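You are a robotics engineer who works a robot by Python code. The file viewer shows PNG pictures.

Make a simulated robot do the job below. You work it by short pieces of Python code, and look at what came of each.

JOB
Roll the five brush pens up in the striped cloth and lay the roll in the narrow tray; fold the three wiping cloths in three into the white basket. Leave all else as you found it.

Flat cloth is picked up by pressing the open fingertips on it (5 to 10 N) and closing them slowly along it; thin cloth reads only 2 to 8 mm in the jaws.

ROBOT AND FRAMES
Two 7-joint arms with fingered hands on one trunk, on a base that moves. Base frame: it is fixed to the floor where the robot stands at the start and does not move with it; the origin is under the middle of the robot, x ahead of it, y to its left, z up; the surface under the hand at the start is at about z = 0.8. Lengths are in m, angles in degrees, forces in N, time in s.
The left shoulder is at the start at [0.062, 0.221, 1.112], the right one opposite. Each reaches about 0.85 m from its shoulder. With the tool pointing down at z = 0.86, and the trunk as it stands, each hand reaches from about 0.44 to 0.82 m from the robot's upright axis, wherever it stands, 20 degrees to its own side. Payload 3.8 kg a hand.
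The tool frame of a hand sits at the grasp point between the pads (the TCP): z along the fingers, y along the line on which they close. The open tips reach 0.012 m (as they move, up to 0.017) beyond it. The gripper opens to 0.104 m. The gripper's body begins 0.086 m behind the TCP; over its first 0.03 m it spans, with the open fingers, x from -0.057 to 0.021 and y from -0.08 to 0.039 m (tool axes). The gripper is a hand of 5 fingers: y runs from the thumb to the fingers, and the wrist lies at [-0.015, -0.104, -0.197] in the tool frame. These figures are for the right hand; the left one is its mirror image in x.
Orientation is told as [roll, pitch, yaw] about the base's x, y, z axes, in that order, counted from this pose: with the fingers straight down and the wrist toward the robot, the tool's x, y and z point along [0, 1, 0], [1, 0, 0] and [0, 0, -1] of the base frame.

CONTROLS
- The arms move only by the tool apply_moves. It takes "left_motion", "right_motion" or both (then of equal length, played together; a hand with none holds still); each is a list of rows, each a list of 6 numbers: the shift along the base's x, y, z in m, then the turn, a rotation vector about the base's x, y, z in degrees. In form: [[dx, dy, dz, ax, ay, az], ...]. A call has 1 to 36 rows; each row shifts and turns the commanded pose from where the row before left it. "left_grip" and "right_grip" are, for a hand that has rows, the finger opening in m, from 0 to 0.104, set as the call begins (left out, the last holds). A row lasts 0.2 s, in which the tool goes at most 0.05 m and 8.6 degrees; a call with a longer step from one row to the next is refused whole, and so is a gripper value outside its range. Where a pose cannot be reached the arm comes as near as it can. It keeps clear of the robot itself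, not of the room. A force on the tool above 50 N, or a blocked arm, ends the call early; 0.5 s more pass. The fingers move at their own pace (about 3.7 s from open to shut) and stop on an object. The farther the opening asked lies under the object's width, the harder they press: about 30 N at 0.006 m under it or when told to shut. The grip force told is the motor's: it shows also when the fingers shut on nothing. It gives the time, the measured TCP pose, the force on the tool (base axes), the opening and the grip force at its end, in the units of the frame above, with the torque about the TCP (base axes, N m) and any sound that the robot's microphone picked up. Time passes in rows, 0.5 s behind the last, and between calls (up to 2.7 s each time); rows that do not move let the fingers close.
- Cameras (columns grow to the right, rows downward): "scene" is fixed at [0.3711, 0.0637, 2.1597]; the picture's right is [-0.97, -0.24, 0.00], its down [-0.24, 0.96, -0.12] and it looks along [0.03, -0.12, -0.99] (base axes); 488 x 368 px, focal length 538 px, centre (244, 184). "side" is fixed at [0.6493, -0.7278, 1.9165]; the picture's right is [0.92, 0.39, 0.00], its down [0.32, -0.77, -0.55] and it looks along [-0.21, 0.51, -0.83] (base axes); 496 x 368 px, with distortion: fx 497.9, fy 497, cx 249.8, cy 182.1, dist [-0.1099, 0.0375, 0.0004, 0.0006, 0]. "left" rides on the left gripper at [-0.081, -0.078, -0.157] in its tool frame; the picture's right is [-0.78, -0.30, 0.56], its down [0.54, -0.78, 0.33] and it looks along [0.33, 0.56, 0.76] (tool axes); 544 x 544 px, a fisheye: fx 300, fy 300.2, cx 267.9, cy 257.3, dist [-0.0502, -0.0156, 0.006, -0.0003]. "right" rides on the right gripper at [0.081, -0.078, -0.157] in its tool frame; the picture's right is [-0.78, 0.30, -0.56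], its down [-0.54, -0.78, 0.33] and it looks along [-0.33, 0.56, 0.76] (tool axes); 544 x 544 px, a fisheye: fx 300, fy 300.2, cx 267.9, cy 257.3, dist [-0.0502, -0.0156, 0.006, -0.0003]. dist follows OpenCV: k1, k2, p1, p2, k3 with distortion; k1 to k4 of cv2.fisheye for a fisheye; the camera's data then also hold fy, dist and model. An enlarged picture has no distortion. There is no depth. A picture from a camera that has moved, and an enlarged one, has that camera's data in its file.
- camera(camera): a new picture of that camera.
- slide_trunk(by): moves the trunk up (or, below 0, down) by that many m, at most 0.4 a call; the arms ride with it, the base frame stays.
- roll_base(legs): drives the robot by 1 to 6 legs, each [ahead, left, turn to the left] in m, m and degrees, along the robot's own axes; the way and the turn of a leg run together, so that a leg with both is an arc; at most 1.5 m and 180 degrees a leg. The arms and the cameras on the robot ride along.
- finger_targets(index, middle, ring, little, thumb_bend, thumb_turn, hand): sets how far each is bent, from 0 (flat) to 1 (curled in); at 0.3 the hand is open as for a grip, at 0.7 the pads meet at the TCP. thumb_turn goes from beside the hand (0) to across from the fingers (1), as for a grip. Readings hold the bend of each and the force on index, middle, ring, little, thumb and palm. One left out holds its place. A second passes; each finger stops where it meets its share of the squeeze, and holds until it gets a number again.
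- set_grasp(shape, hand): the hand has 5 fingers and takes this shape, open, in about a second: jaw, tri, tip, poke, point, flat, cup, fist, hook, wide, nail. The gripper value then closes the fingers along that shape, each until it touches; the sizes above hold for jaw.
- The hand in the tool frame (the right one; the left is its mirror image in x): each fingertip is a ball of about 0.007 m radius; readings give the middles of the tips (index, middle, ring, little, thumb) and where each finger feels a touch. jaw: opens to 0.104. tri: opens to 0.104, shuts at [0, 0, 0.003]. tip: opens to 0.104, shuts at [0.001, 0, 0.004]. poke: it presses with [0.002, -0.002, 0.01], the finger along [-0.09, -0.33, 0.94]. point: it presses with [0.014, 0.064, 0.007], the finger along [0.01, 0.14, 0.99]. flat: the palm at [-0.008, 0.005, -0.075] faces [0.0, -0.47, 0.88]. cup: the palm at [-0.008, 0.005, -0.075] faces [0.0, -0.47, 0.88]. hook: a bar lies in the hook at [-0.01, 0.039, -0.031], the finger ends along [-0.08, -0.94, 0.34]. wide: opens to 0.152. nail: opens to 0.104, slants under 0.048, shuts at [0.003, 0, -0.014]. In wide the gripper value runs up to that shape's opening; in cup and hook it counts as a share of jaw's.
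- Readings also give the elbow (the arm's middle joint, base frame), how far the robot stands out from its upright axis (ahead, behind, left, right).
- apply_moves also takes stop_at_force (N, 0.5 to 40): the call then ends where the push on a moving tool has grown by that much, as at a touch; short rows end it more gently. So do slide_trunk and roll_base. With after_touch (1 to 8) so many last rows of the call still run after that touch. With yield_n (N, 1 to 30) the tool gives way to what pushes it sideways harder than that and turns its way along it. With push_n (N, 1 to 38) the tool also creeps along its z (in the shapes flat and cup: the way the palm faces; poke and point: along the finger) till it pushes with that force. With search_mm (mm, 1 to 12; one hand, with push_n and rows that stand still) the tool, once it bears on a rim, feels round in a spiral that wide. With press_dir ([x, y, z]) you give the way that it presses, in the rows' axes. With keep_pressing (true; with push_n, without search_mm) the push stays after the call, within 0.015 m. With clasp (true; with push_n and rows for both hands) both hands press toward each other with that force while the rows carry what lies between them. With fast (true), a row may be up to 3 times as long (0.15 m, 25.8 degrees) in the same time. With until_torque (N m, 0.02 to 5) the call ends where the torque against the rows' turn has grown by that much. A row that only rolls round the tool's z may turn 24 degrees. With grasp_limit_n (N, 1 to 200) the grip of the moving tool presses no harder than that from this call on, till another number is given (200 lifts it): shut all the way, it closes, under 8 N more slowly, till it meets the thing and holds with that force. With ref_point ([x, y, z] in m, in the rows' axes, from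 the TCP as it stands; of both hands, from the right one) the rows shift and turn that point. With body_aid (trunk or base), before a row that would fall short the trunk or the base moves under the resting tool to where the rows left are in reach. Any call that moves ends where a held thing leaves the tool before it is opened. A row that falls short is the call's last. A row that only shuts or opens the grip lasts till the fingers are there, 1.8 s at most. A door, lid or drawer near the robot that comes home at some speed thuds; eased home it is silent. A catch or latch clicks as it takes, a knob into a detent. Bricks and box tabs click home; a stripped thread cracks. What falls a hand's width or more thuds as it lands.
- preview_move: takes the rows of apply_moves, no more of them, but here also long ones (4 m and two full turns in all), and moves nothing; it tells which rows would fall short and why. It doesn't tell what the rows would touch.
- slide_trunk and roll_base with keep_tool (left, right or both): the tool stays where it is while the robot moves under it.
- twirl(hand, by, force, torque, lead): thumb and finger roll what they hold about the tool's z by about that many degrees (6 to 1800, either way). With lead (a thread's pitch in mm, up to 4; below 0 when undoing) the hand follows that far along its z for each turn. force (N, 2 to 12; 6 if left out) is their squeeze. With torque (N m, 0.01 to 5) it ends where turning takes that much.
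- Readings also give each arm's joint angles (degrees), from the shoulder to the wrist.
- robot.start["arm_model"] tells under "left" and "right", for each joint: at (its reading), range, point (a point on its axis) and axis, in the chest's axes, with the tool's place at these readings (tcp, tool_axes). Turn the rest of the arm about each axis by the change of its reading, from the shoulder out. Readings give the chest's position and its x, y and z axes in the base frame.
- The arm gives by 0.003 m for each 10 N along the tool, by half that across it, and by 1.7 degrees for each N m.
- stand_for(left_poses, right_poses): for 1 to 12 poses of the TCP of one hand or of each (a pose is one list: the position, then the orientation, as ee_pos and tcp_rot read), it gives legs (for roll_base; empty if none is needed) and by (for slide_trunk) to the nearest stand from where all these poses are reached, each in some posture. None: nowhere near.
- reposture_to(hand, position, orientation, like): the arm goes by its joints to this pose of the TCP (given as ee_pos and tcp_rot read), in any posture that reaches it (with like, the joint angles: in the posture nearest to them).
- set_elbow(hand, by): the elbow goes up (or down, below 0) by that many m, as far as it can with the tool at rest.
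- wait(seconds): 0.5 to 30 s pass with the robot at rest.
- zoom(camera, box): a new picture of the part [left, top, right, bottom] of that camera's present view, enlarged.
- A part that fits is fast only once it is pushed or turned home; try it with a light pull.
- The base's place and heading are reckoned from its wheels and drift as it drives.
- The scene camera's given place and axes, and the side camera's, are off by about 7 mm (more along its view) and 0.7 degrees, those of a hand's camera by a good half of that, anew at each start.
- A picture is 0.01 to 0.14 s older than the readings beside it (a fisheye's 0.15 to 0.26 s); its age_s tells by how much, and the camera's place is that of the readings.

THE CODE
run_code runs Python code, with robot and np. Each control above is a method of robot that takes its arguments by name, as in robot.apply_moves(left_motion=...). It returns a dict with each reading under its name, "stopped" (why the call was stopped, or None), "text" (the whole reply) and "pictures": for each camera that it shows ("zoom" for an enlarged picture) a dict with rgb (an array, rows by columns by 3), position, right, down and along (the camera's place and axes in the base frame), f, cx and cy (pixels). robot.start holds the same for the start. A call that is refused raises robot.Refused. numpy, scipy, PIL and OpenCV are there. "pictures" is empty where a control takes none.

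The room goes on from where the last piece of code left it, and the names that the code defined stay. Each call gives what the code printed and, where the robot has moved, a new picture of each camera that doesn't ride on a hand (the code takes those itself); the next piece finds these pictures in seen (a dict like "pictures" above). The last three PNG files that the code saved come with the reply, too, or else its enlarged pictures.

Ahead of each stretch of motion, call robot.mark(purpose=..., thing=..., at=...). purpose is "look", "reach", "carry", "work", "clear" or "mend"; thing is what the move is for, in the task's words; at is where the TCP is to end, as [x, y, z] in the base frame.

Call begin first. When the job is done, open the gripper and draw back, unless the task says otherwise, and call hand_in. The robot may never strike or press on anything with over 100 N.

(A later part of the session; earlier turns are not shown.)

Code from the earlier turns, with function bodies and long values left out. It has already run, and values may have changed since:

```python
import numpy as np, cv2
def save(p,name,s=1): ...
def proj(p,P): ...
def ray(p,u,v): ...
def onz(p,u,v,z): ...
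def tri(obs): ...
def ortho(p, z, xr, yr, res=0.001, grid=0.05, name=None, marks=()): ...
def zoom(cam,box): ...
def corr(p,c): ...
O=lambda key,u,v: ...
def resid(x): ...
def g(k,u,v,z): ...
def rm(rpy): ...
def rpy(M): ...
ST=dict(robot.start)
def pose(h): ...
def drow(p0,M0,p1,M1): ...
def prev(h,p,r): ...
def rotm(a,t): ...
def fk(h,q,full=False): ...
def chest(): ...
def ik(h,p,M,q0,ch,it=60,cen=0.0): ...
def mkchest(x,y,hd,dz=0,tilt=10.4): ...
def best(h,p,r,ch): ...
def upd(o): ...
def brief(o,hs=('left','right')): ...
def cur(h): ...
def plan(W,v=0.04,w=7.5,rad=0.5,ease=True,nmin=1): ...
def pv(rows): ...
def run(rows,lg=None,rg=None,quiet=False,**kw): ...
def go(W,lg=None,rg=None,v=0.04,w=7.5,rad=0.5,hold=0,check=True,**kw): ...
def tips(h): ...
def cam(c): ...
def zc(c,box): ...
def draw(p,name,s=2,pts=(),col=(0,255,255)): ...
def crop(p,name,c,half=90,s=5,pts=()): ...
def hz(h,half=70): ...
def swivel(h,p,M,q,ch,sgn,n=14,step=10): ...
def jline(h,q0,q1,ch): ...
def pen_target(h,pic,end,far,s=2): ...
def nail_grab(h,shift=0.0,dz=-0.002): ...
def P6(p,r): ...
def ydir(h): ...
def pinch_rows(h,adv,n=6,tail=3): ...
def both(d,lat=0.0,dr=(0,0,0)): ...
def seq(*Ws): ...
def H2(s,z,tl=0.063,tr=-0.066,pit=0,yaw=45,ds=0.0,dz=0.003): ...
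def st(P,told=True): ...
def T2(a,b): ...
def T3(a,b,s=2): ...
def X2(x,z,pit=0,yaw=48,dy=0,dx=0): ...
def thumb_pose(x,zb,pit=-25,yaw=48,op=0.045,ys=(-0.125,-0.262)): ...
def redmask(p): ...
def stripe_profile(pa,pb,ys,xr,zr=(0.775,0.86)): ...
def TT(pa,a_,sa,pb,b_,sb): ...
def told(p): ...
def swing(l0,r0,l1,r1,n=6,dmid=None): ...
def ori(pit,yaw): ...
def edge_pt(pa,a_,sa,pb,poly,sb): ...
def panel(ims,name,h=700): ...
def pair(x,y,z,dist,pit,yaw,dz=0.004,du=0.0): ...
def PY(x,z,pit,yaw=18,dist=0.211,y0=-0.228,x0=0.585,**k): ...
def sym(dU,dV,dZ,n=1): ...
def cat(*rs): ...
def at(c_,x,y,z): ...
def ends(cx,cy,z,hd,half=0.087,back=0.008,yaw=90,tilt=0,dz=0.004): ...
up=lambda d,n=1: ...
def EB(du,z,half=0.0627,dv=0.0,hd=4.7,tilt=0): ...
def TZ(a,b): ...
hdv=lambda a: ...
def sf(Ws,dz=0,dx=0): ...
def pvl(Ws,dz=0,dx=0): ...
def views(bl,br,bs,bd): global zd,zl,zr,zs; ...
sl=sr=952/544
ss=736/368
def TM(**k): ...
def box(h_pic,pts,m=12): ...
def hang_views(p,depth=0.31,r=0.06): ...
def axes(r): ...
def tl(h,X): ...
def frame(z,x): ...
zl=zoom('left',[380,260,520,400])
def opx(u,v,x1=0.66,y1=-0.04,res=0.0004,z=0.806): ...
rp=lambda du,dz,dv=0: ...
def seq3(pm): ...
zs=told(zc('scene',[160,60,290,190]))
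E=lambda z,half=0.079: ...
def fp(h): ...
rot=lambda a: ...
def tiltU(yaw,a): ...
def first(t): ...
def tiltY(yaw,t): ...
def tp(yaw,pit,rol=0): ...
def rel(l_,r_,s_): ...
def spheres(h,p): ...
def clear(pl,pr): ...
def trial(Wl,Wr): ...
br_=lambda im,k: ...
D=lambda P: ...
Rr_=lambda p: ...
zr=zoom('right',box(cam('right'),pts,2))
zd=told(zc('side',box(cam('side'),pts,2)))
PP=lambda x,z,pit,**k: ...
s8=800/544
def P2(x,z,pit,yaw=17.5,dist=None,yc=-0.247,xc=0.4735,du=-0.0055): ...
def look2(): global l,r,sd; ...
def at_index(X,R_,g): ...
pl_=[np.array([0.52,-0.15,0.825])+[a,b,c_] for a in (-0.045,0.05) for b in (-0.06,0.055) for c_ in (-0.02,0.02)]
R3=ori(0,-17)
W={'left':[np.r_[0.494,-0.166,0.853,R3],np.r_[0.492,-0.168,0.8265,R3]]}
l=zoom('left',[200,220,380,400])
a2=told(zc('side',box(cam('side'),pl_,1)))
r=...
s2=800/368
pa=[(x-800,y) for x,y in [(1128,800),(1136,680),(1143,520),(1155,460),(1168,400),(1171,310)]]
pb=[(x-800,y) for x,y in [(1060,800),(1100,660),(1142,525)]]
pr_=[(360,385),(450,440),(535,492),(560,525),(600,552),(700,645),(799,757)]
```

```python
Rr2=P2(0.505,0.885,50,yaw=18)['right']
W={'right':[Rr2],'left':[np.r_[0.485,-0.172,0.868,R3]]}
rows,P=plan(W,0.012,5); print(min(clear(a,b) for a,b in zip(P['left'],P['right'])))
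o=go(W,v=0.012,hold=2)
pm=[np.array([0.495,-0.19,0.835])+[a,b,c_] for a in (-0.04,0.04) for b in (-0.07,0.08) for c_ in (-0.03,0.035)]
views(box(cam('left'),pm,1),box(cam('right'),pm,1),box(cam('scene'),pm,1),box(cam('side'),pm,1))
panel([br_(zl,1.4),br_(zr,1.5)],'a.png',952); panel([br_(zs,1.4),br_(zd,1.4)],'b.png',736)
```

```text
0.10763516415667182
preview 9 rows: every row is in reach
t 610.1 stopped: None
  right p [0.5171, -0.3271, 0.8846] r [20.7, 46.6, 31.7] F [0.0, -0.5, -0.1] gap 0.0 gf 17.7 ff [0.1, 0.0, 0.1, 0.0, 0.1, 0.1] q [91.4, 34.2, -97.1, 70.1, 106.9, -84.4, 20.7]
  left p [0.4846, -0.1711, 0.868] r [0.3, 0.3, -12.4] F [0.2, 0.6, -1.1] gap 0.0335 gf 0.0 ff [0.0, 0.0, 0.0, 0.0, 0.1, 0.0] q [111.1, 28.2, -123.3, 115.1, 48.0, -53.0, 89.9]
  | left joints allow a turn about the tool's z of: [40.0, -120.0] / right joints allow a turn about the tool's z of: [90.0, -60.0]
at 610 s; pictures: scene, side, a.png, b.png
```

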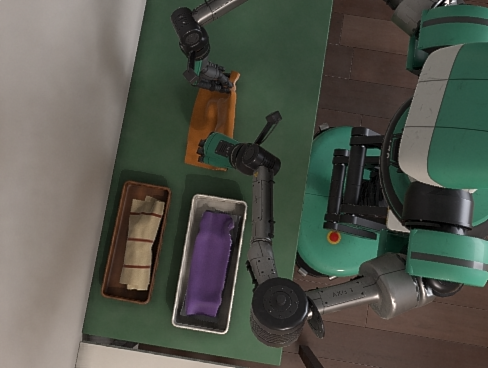

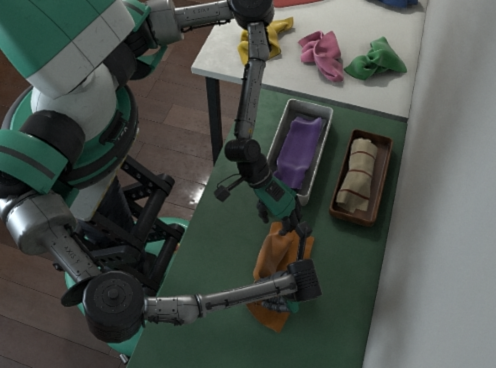

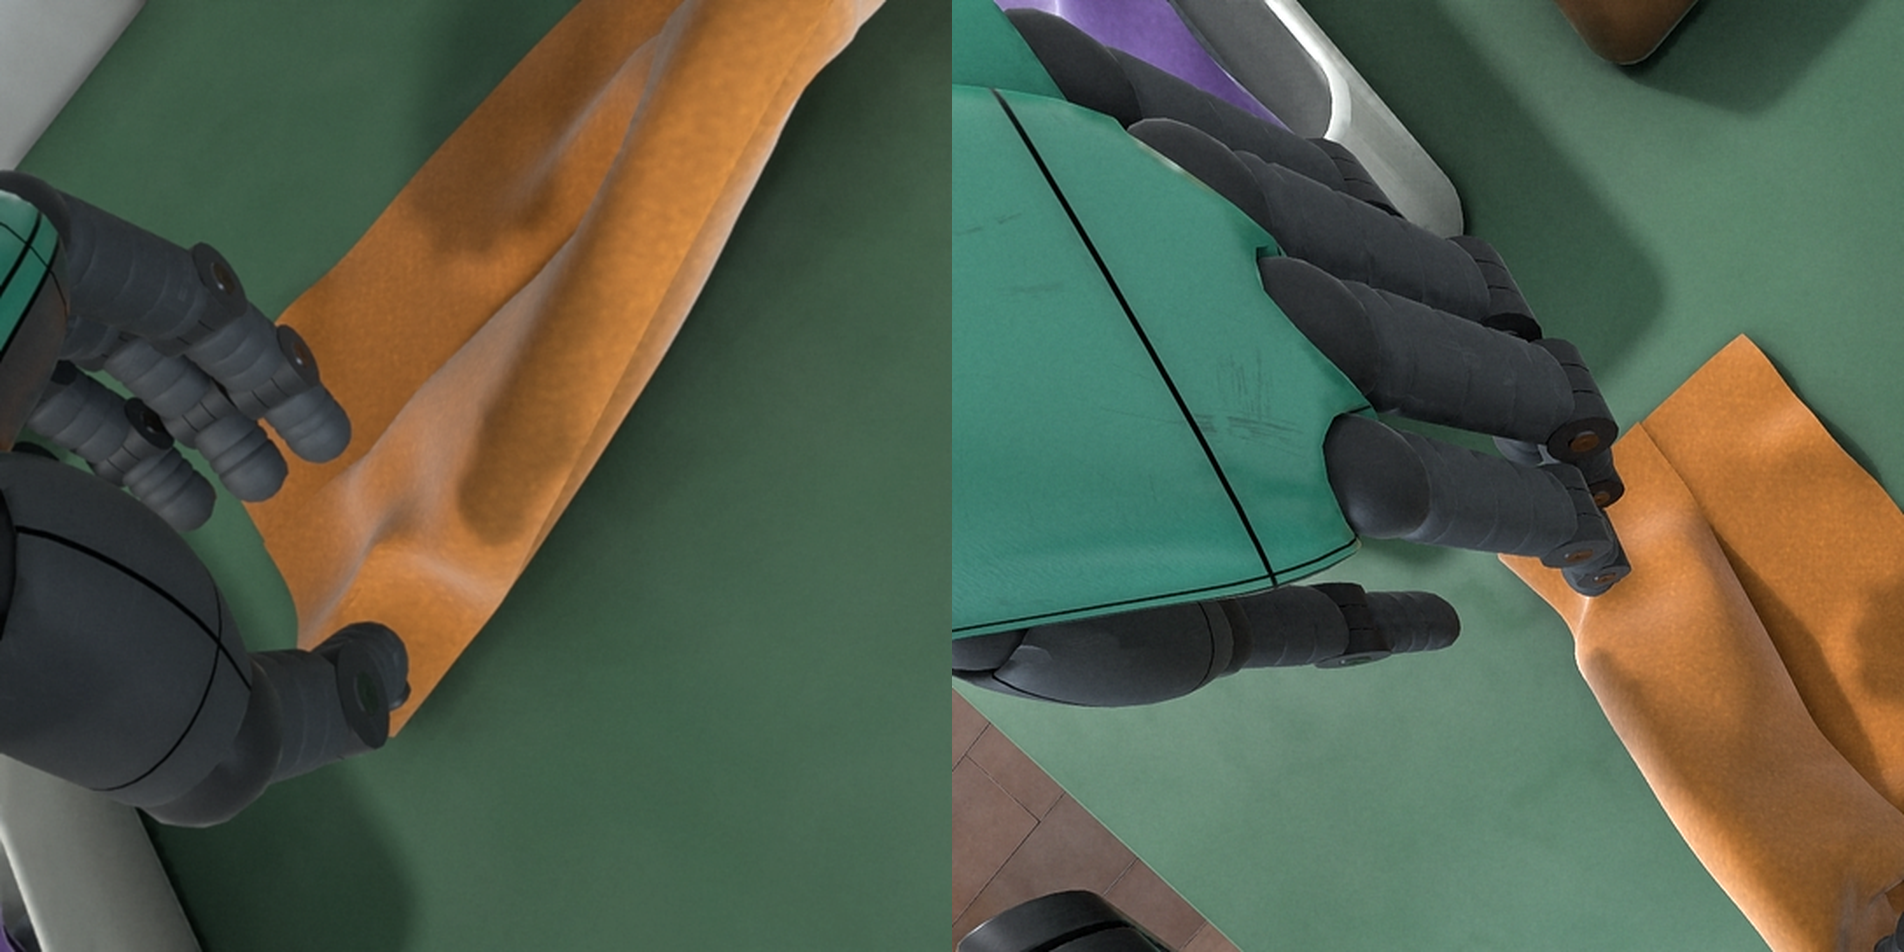

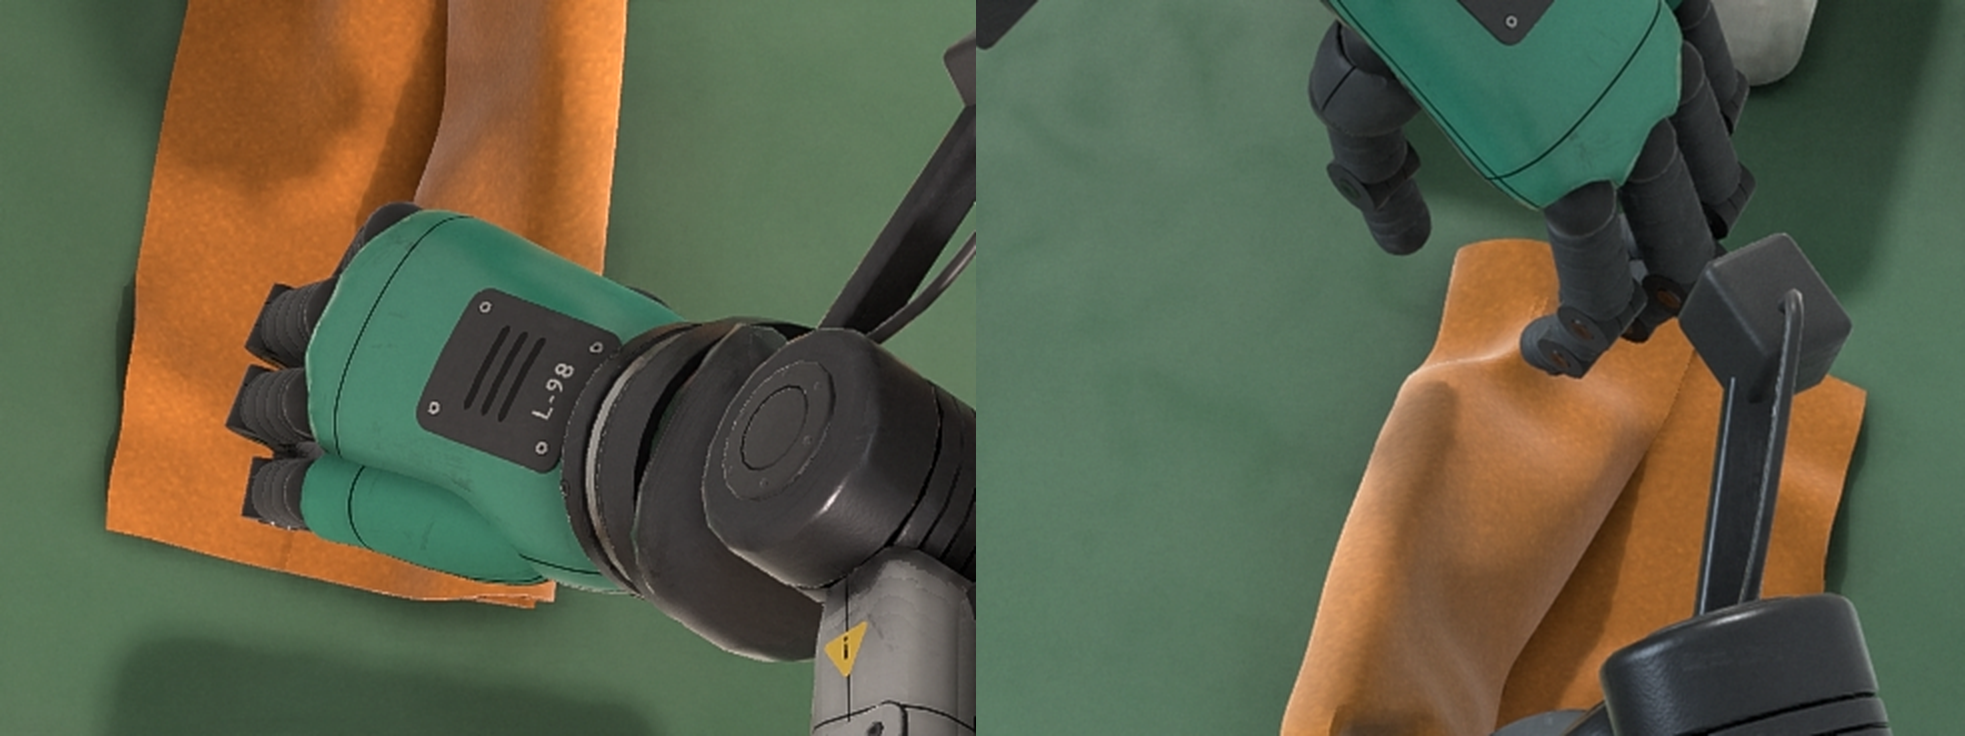

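```python
pr_=[(x-952,y) for x,y in [(1500,556),(1555,600),(1574,635),(1580,668),(1620,735),(1680,830),(1760,950)]]
for p in [(395,736),(450,670),(500,605),(530,555),(575,465),(620,370),(680,255),(740,150)]:
    X,e,q=edge_pt(zl,p,sl,zr,pr_,sr); print('apex l+r',p,X.round(4),round(e,4),(q+[952,0]).round())
print('kink',TT(zl,(500,600),sl,zr,(1578-952,655),sr),TT(zl,(500,600),sl,zd,(1410-976,378),ss))
print('corner',TT(zl,(395,736),sl,zr,(1500-952,556),sr),TT(zl,(395,736),sl,zs,(555,600),ss))
print('thumb',TT(zl,(368,660),sl,zr,(1432-952,625),sr),tips('left')[4].round(4))
sc=told(zc('scene',[150,40,320,210]))
im=ortho(sc,0.803,(0.42,0.66),(-0.41,-0.08),res=0.0004,grid=0.02,name='b.png')
```

```text
apex l+r (395, 736) [ 0.4697 -0.1348  0.8062] 0.0 [1500.  556.]
apex l+r (450, 670) [ 0.4741 -0.1539  0.8031] 0.0001 [1551.  597.]
apex l+r (500, 605) [ 0.4741 -0.1754  0.8131] 0.0001 [1576.  645.]
apex l+r (530, 555) [ 0.4738 -0.1899  0.8237] 0.0002 [1587.  680.]
apex l+r (575, 465) [ 0.4765 -0.2109  0.8363] 0.0001 [1616.  728.]
apex l+r (620, 370) [ 0.4793 -0.2306  0.8479] 0.0002 [1647.  778.]
apex l+r (680, 255) [ 0.4821 -0.2518  0.8597] 0.0001 [1683.  834.]
apex l+r (740, 150) [ 0.4842 -0.2695  0.8682] 0.0002 [1716.  884.]
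kink (array([ 0.4736, -0.178 ,  0.8158]), 0.0011) (array([ 0.4707, -0.1798,  0.8225]), 0.0011)
corner (array([ 0.4697, -0.1348,  0.8062]), 0.0) (array([ 0.4676, -0.135 ,  0.8079]), 0.0015)
thumb (array([ 0.4632, -0.1646,  0.862 ]), 0.0014) [ 0.4603 -0.1661  0.8652]
at 610 s; pictures: b.png
```

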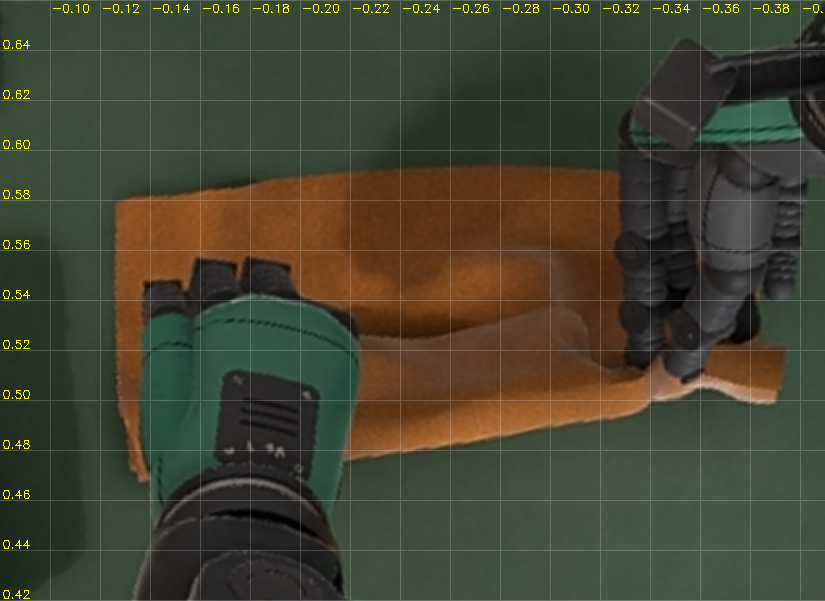

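```python
def at_thumb(X,R_,g): return np.r_[np.array(X)-rm(R_)@np.array([0,-0.0075-g/2,0.0025]),R_]
for pit in (-24,-20,-16):
    R4=ori(pit,-17); Pt=at_thumb([0.454,-0.193,0.8145],R4,0.034)
    W={'left':[np.r_[Pt[:3]+[-0.004,0.004,0.035],ori(pit*0.8,-17)],Pt]}
    rows,P=plan(W,0.012,5); print(pit,Pt.round(4),round(min(clear(a,cur('right')) for a in P['left']),3),end=' ')
    if pv(rows): break
o=run(rows); print(tips('left').round(4))
pm=[np.array([0.48,-0.2,0.828])+[a,b,c_] for a in (-0.035,0.04) for b in (-0.04,0.05) for c_ in (-0.025,0.025)]
zl=zoom('left',box(cam('left'),pm,1)); zr=zoom('right',box(cam('right'),pm,1)); zd=told(zc('side',box(cam('side'),pm,1)))
panel([br_(zl,1.4),br_(zr,1.5)],'a.png',952); panel([br_(zd,1.4)],'b.png',736)
```

```text
-24 [  0.4749  -0.1985   0.8263   7.4166 -22.8901 -13.9035] 0.095 preview 8 rows: every row is in reach
t 612.2 stopped: None
  left p [0.4754, -0.1987, 0.8257] r [7.4, -23.2, -14.0] F [0.4, 0.4, -1.1] gap 0.0335 gf 0.0 ff [0.0, 0.1, 0.0, 0.0, 0.1, 0.1] q [97.5, 19.5, -128.8, 118.0, 6.3, -75.8, 113.3]
  | left joints allow a turn about the tool's z of: [360.0, -90.0]
[[ 0.4974 -0.2105  0.831 ]
 [ 0.5002 -0.194   0.833 ]
 [ 0.5035 -0.177   0.8395]
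 [ 0.5028 -0.1629  0.8522]
 [ 0.4544 -0.1935  0.8132]]
at 612 s; pictures: scene, side, a.png, b.png
```

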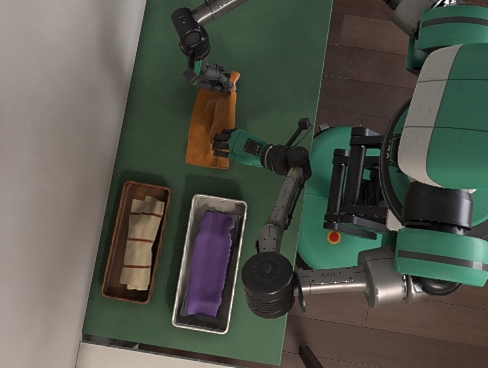

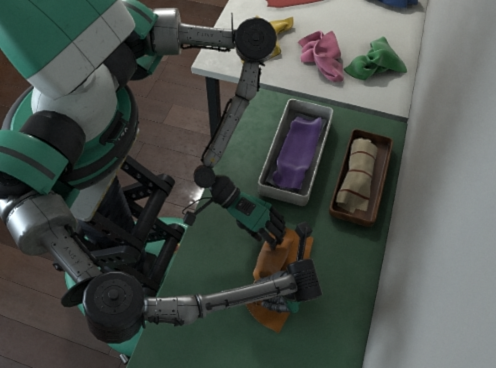

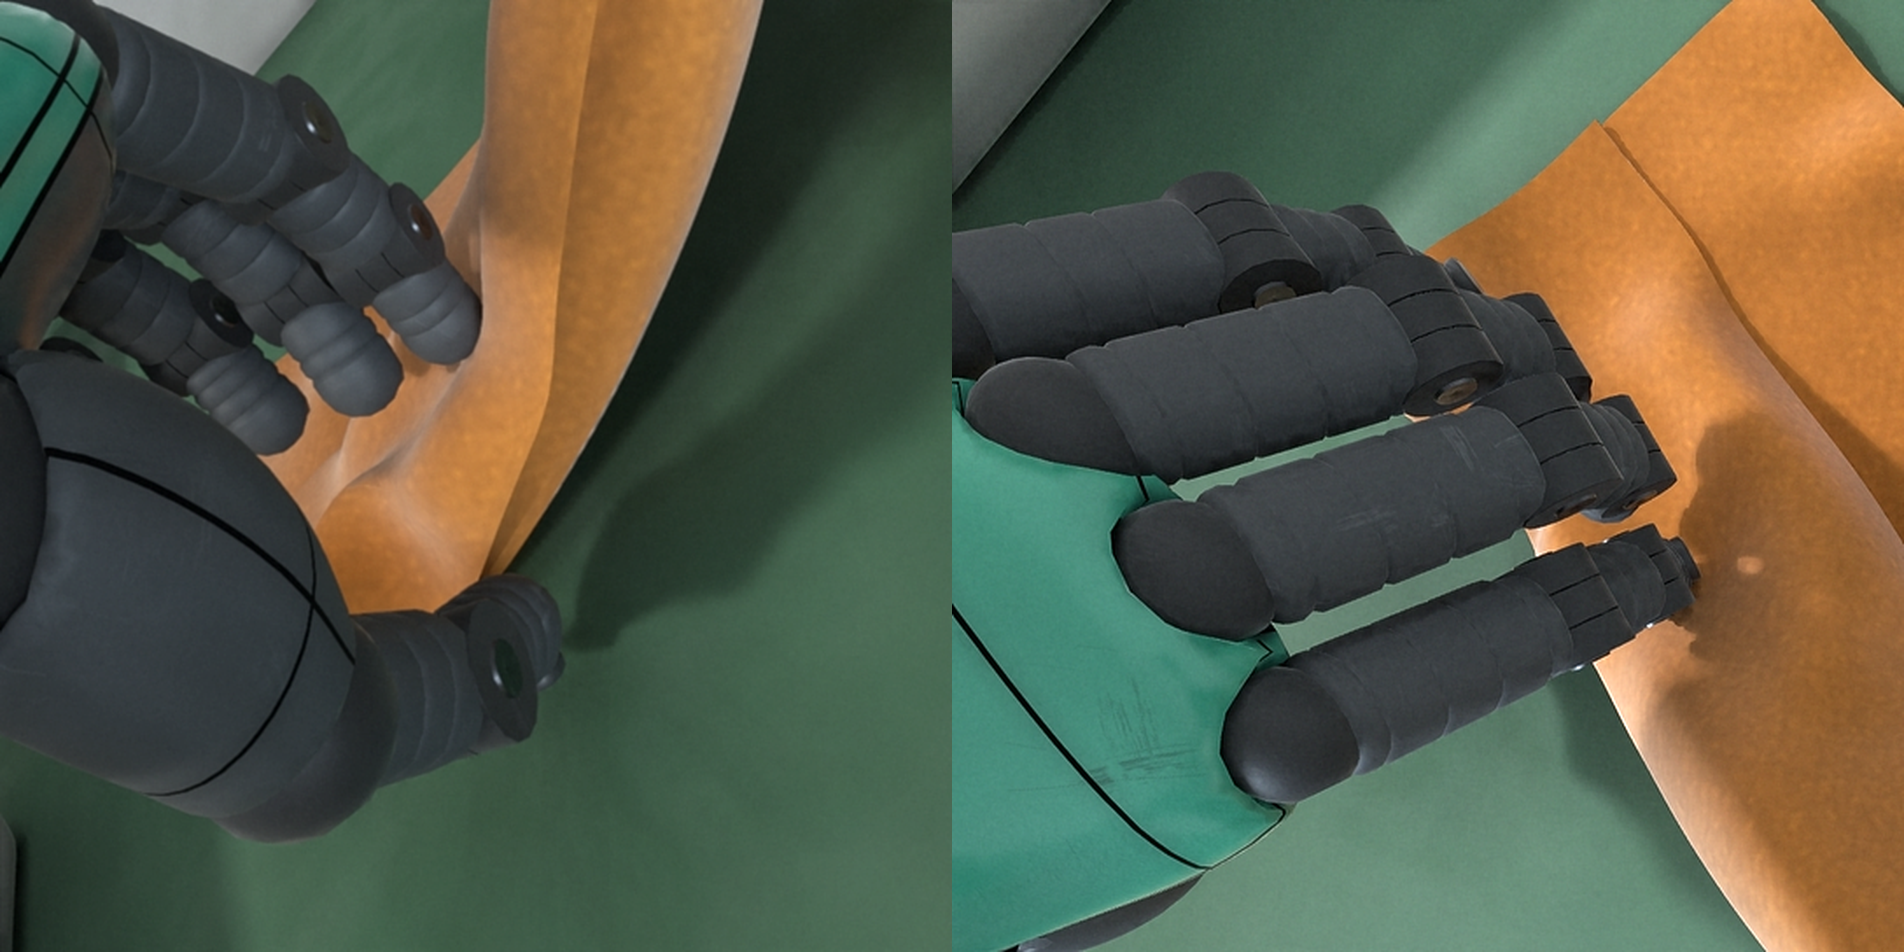

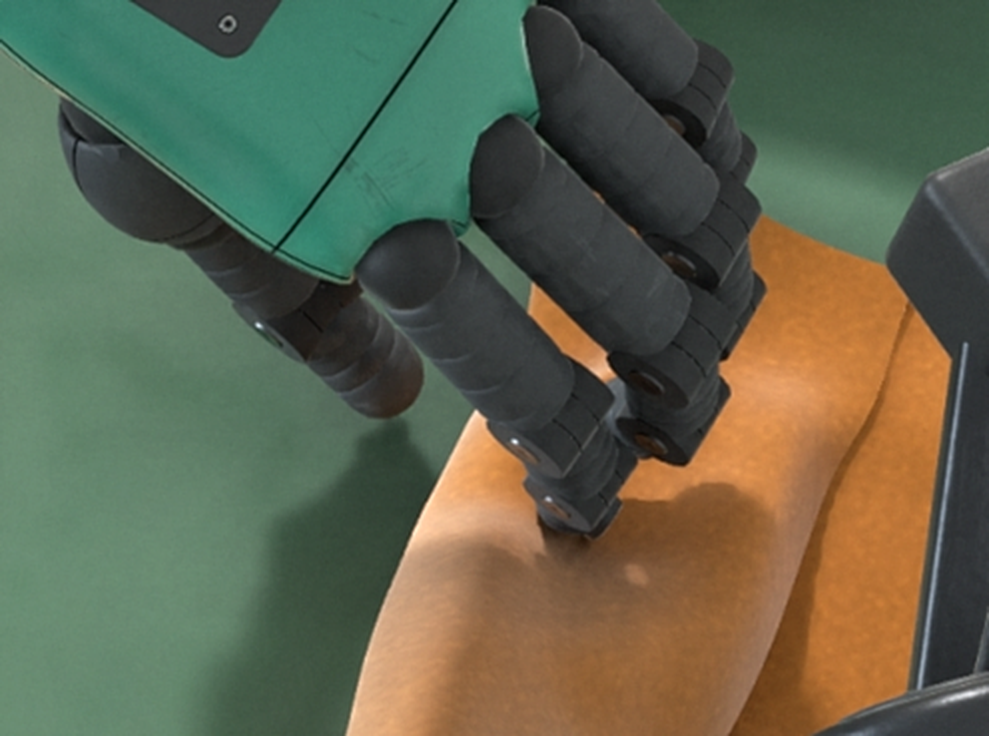

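```python
pr_=[(x-952,y) for x,y in [(1490,470),(1528,532),(1540,565),(1598,672),(1660,800),(1765,950)]]
for p in [(482,575),(510,495),(545,410),(557,300),(568,200),(585,80)]:
    X,e,q=edge_pt(zl,p,sl,zr,pr_,sr); print('apex',p,X.round(4),round(e,4),(q+[952,0]).round())
print('foot',[onz(zl,u/sl,v/sl,0.805).round(4) for u,v in [(500,568),(560,485),(620,385),(690,215)]])
T=tips('left'); print(onz(zl,513/sl,622/sl,T[4][2]).round(4),T[4].round(4))
```

```text
apex (482, 575) [ 0.4766 -0.1847  0.8062] 0.0 [1535.  552.]
apex (510, 495) [ 0.4768 -0.1978  0.8132] 0.0001 [1562.  606.]
apex (545, 410) [ 0.477  -0.2117  0.8197] 0.0001 [1594.  665.]
apex (557, 300) [ 0.4786 -0.2252  0.8304] 0.0002 [1622.  721.]
apex (568, 200) [ 0.4799 -0.2368  0.8395] 0.0001 [1647.  774.]
apex (585, 80) [ 0.4821 -0.2503  0.849 ] 0.0001 [1685.  836.]
foot [array([ 0.4763, -0.1873,  0.805 ]), array([ 0.4808, -0.2021,  0.805 ]), array([ 0.4884, -0.2182,  0.805 ]), array([ 0.5079, -0.2426,  0.805 ])]
[ 0.4564 -0.1918  0.8132] [ 0.4544 -0.1935  0.8132]
at 612 s; pictures: none, as the robot has not moved
```

```python
import inspect
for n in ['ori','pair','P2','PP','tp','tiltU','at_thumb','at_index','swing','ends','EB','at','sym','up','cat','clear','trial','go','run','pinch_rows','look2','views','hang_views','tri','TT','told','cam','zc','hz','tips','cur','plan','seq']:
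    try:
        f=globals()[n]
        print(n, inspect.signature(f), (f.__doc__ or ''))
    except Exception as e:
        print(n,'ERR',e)
print(cur('left'),cur('right'))
print(tips('left'),tips('right'))
```

```text
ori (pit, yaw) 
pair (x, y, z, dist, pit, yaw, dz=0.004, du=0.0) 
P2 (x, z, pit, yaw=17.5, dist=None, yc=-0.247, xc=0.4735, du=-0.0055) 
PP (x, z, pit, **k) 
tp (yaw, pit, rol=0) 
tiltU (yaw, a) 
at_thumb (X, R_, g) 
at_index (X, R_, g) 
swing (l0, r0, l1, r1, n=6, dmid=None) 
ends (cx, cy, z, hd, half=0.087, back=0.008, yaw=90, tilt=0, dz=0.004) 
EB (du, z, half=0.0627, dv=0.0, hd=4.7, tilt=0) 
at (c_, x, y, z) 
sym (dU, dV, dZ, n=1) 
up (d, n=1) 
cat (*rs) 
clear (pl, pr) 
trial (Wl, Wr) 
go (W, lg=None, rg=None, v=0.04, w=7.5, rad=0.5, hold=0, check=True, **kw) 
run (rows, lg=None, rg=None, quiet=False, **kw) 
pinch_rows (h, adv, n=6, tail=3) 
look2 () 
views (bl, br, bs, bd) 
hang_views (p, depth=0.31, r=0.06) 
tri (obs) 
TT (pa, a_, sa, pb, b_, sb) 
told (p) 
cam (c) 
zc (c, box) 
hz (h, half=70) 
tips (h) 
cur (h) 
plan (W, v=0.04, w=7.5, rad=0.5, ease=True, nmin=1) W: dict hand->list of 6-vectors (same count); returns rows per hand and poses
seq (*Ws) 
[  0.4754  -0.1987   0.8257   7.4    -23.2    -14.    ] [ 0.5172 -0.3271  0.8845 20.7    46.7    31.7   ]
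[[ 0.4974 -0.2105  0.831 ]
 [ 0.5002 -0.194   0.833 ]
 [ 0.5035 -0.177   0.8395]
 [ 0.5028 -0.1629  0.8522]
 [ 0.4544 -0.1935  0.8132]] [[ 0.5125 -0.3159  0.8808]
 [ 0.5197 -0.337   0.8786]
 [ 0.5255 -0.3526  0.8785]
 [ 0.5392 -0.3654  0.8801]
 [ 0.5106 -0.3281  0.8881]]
at 612 s; pictures: none, as the robot has not moved
```

```python
look2()
```

```text
at 612 s; pictures: a.png, b.png
```

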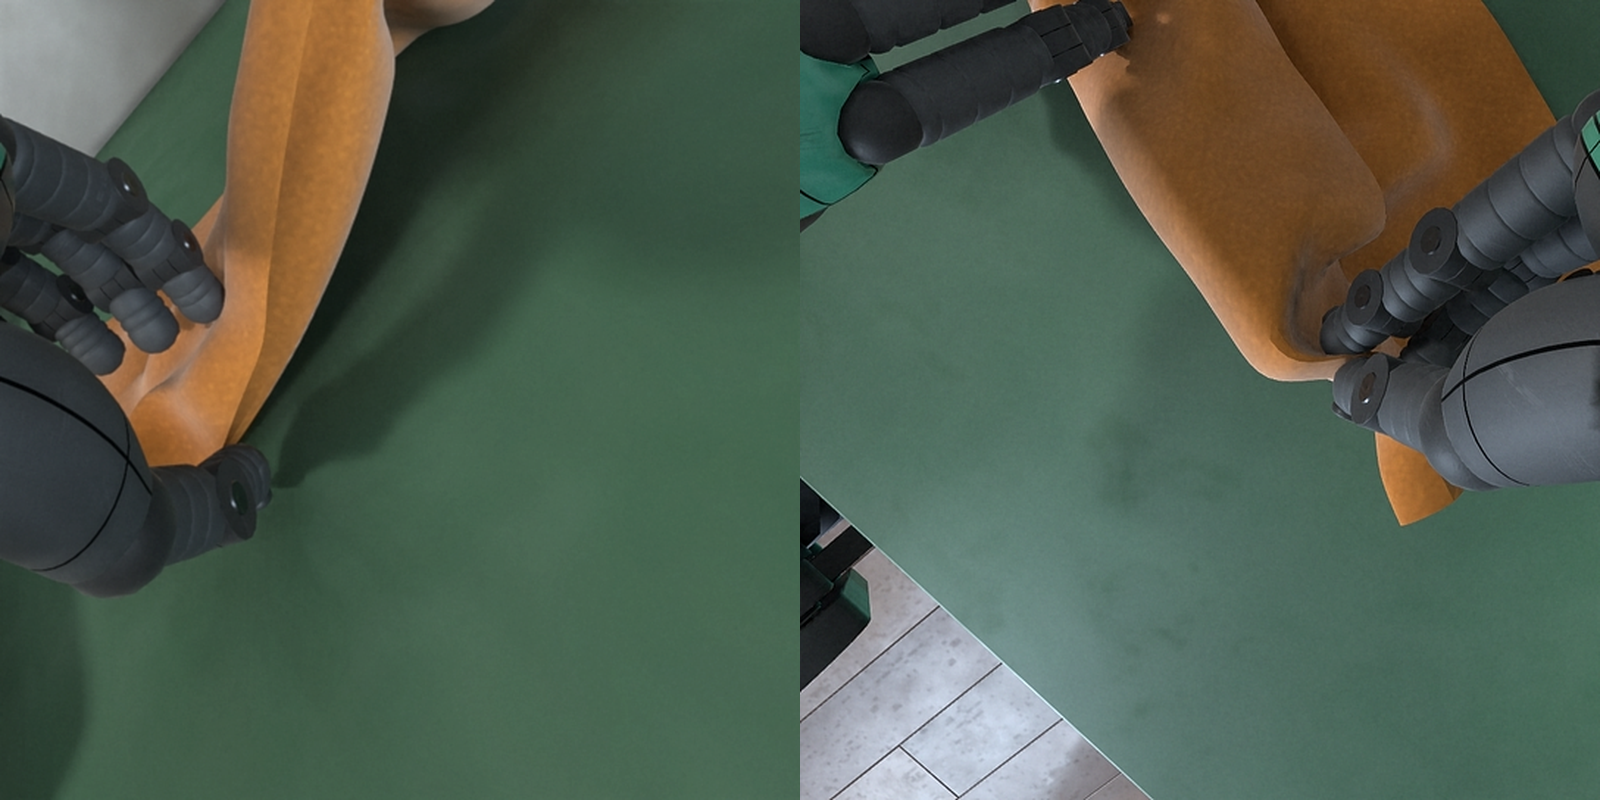

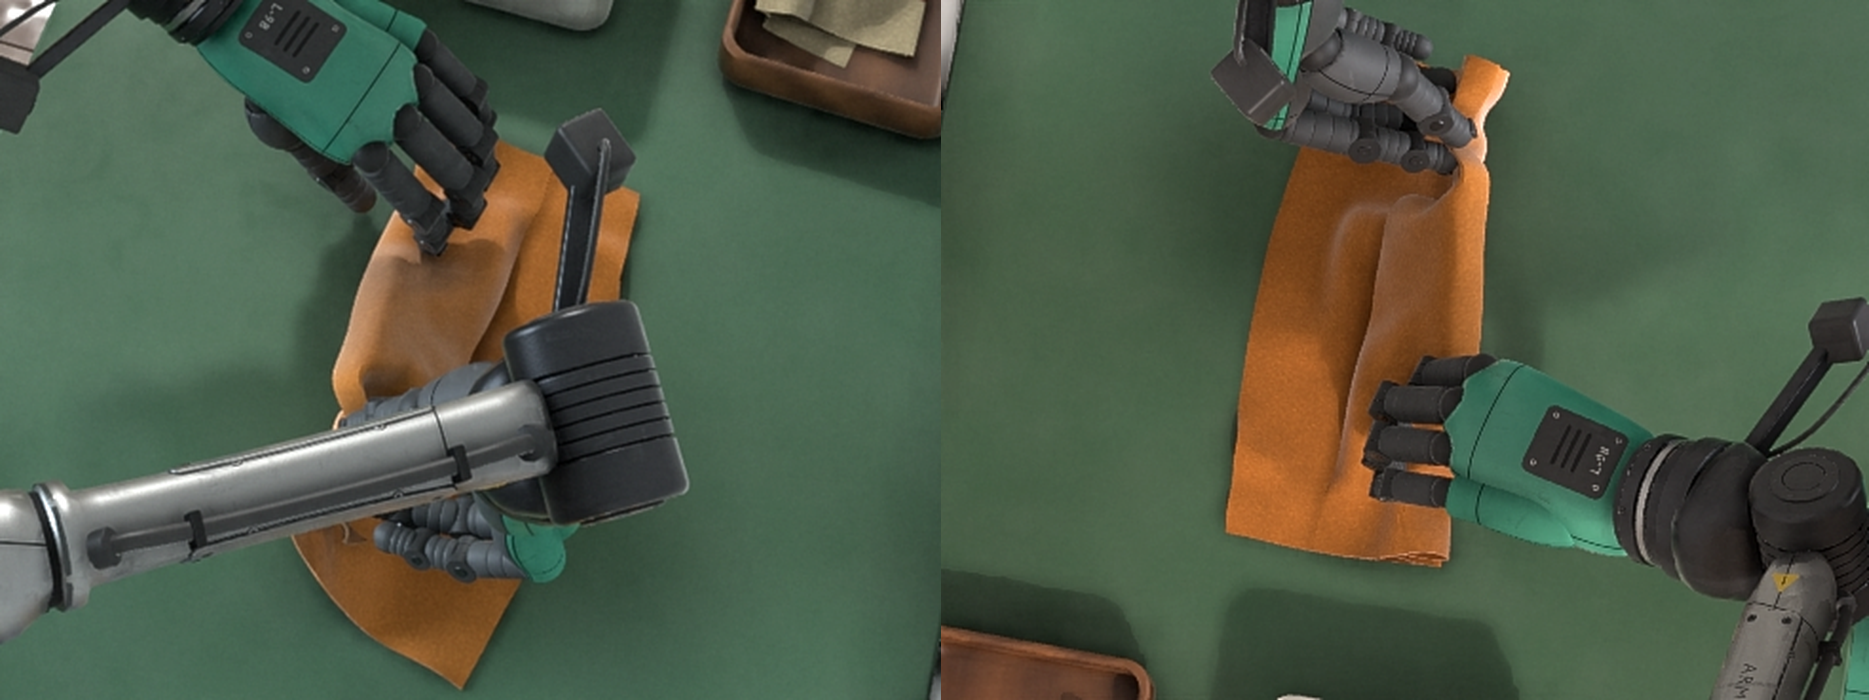

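```python
R5=ori(-34,-15)
g=0.044
A1=at_thumb([0.458,-0.214,0.8125],R5,g); A2=at_thumb([0.486,-0.216,0.8115],R5,g); A3=at_thumb([0.486,-0.178,0.8115],R5,g)
print(A1,A2,A3)
rr=cur('right')
trial([A1,A2,A3],[rr,rr,rr])
for A in (A1,A2,A3): print(A[:3]+rm(A[3:])@np.array([-0.006,0.007+g/2,0.004]))
print(ST.keys() if hasattr(ST,'keys') else ST)
```

```text
[  0.4808  -0.2198   0.8305   9.9027 -32.6931 -13.3111] [  0.5088  -0.2218   0.8295   9.9027 -32.6931 -13.3111] [  0.5088  -0.1838   0.8295   9.9027 -32.6931 -13.3111]
4 clear 0.072 dist 0.122-0.154 every row is in reach
[ 0.5059 -0.2311  0.842 ]
[ 0.5339 -0.2331  0.841 ]
[ 0.5339 -0.1951  0.841 ]
dict_keys(['stopped', 'text', 'clock', 'left_ee_pos', 'left_tcp_rot', 'left_ft_force', 'left_wrist_torque', 'left_finger_gap', 'left_finger_force', 'left_shape', 'left_bend', 'left_finger forces', 'left_fingertips', 'left_joint angles', 'left_elbow', 'right_ee_pos', 'right_tcp_rot', 'right_ft_force', 'right_wrist_torque', 'right_finger_gap', 'right_finger_force', 'right_shape', 'right_bend', 'right_finger forces', 'right_fingertips', 'right_joint angles', 'right_elbow', 'trunk travel left (down, up)', 'robot x, y, heading', 'stands out', 'chest position', 'chest axes', 'pictures', 'arm_model', "left joints allow a turn about the tool's z of", "right joints allow a turn about the tool's z of", 'right_touch', 'stopped in row 4 (right hand)', 'left_touch', 'stopped in row 2 (left hand)', 'left_mean force', 'right_mean force', 'right hand out of reach, approached as far as the arm can', 'stopped in row 5 (left hand)', 'stopped in row 8 (left hand)', 'stopped in row 4 (left hand)', 'stopped in row 5 (right hand)'])
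at 612 s; pictures: scene, side
```

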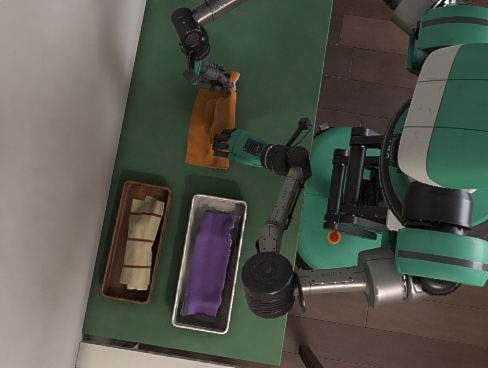

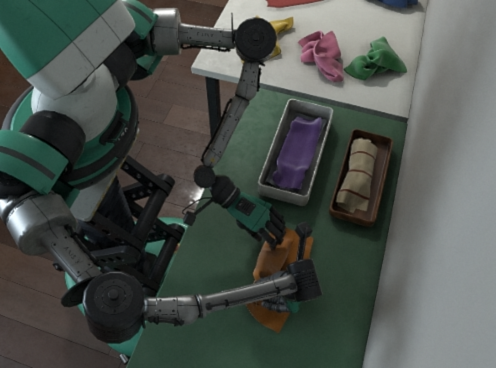

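```python
robot.mark(purpose='mend',thing='orange wiping cloth',at=[float(v) for v in A2[:3]])
o=go({'left':[A1,A2]},lg=0.044,v=0.012,w=4,rad=0.3)
print(tips('left'),ST['left_elbow'])
look2()
```

```text
preview 6 rows: every row is in reach
t 613.6 stopped: None
  left p [0.5087, -0.2224, 0.8295] r [9.9, -32.2, -13.4] F [0.5, 0.7, -1.1] gap 0.0429 gf 0.1 ff [0.1, 0.0, 0.0, 0.1, 0.1, 0.0] q [93.4, 12.7, -128.4, 109.3, 0.2, -81.5, 115.6]
  | left joints allow a turn about the tool's z of: [360.0, -90.0]
[[ 0.5345 -0.2347  0.8405]
 [ 0.5362 -0.2165  0.8432]
 [ 0.5369 -0.2     0.8496]
 [ 0.534  -0.1867  0.8621]
 [ 0.4864 -0.2156  0.8114]] [0.328, 0.0681, 1.138]
at 614 s; pictures: scene, side, a.png, b.png
```

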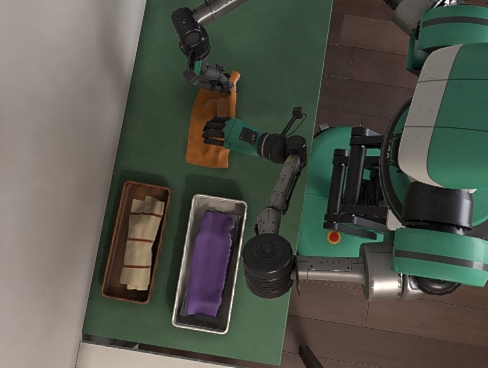

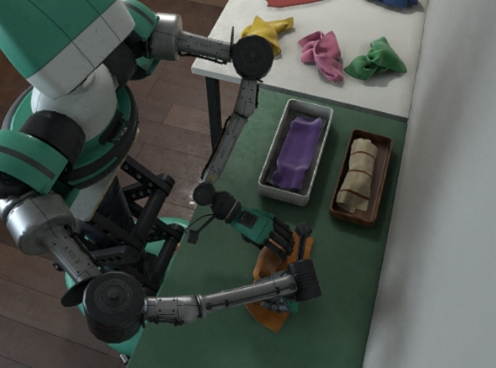

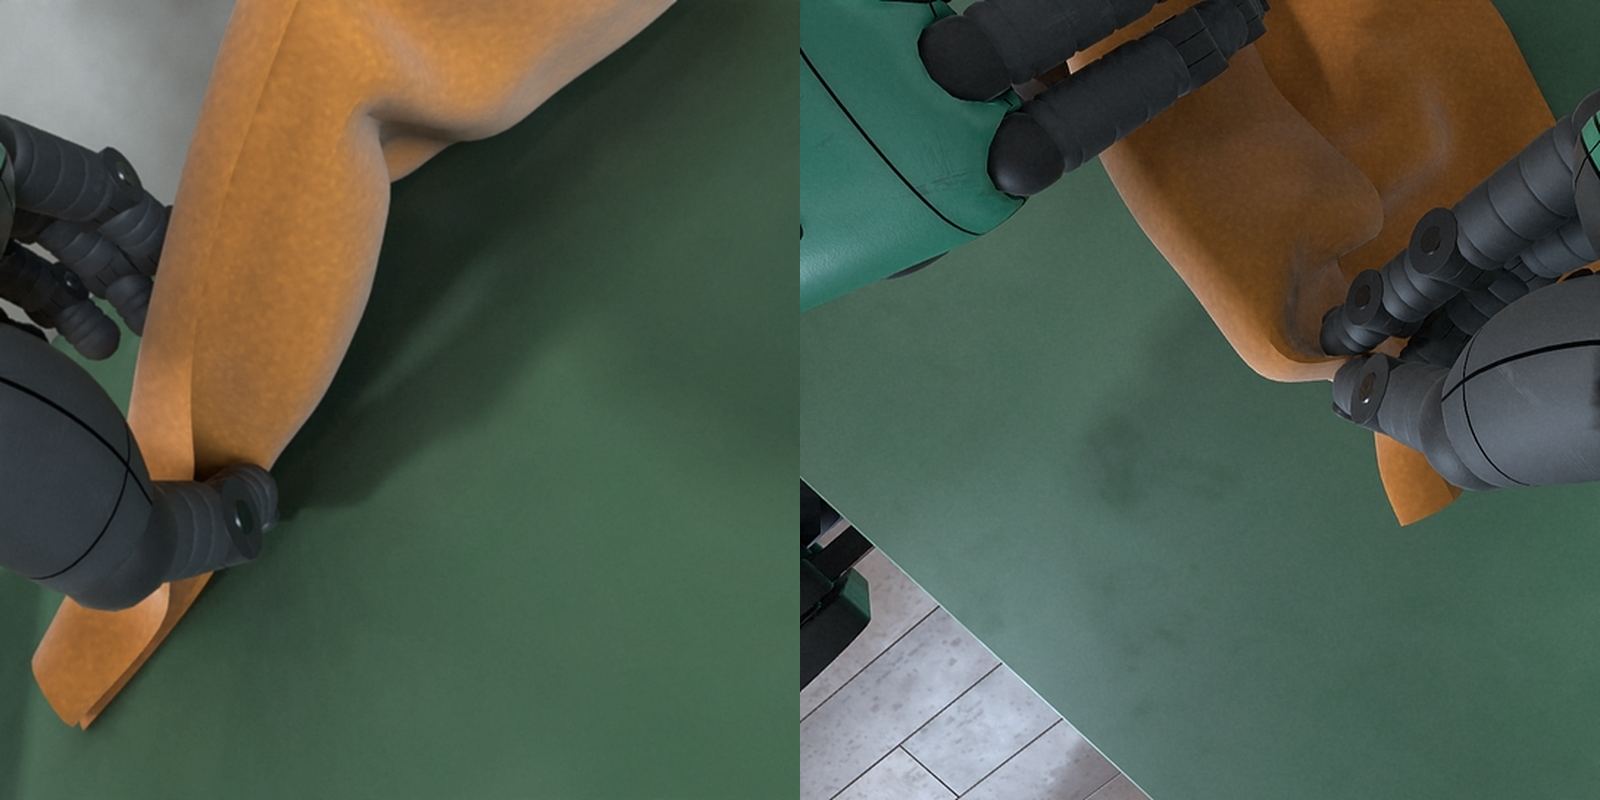

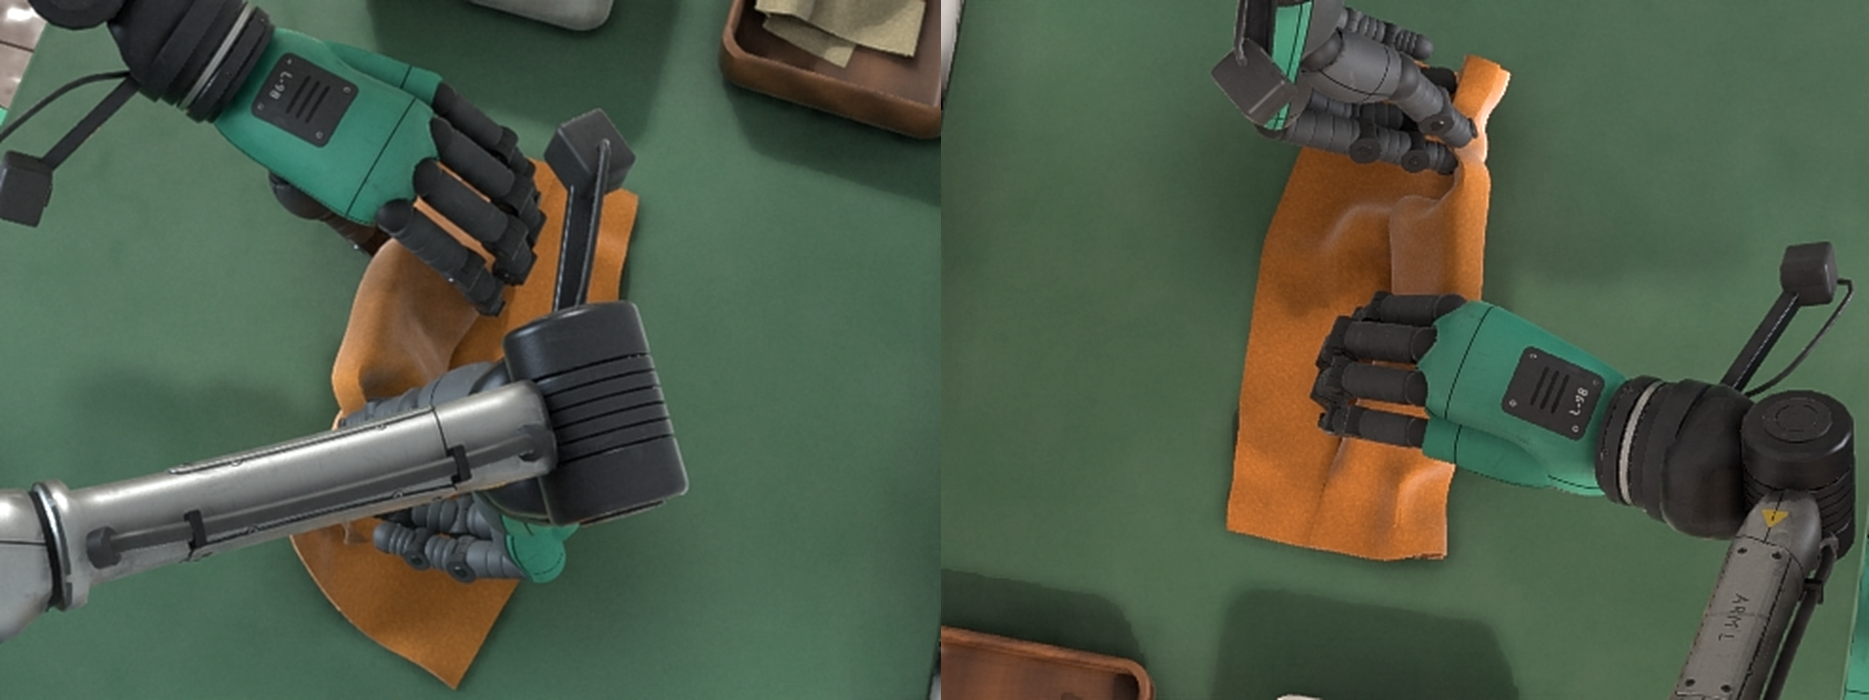

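```python
zl=zoom('left',[195,320,295,420]); zs=told(zc('scene',[180,130,240,190]))
panel([br_(zl,1.4),br_(zs,1.3)],'a.png',900)
```

```text
at 614 s; pictures: a.png
```

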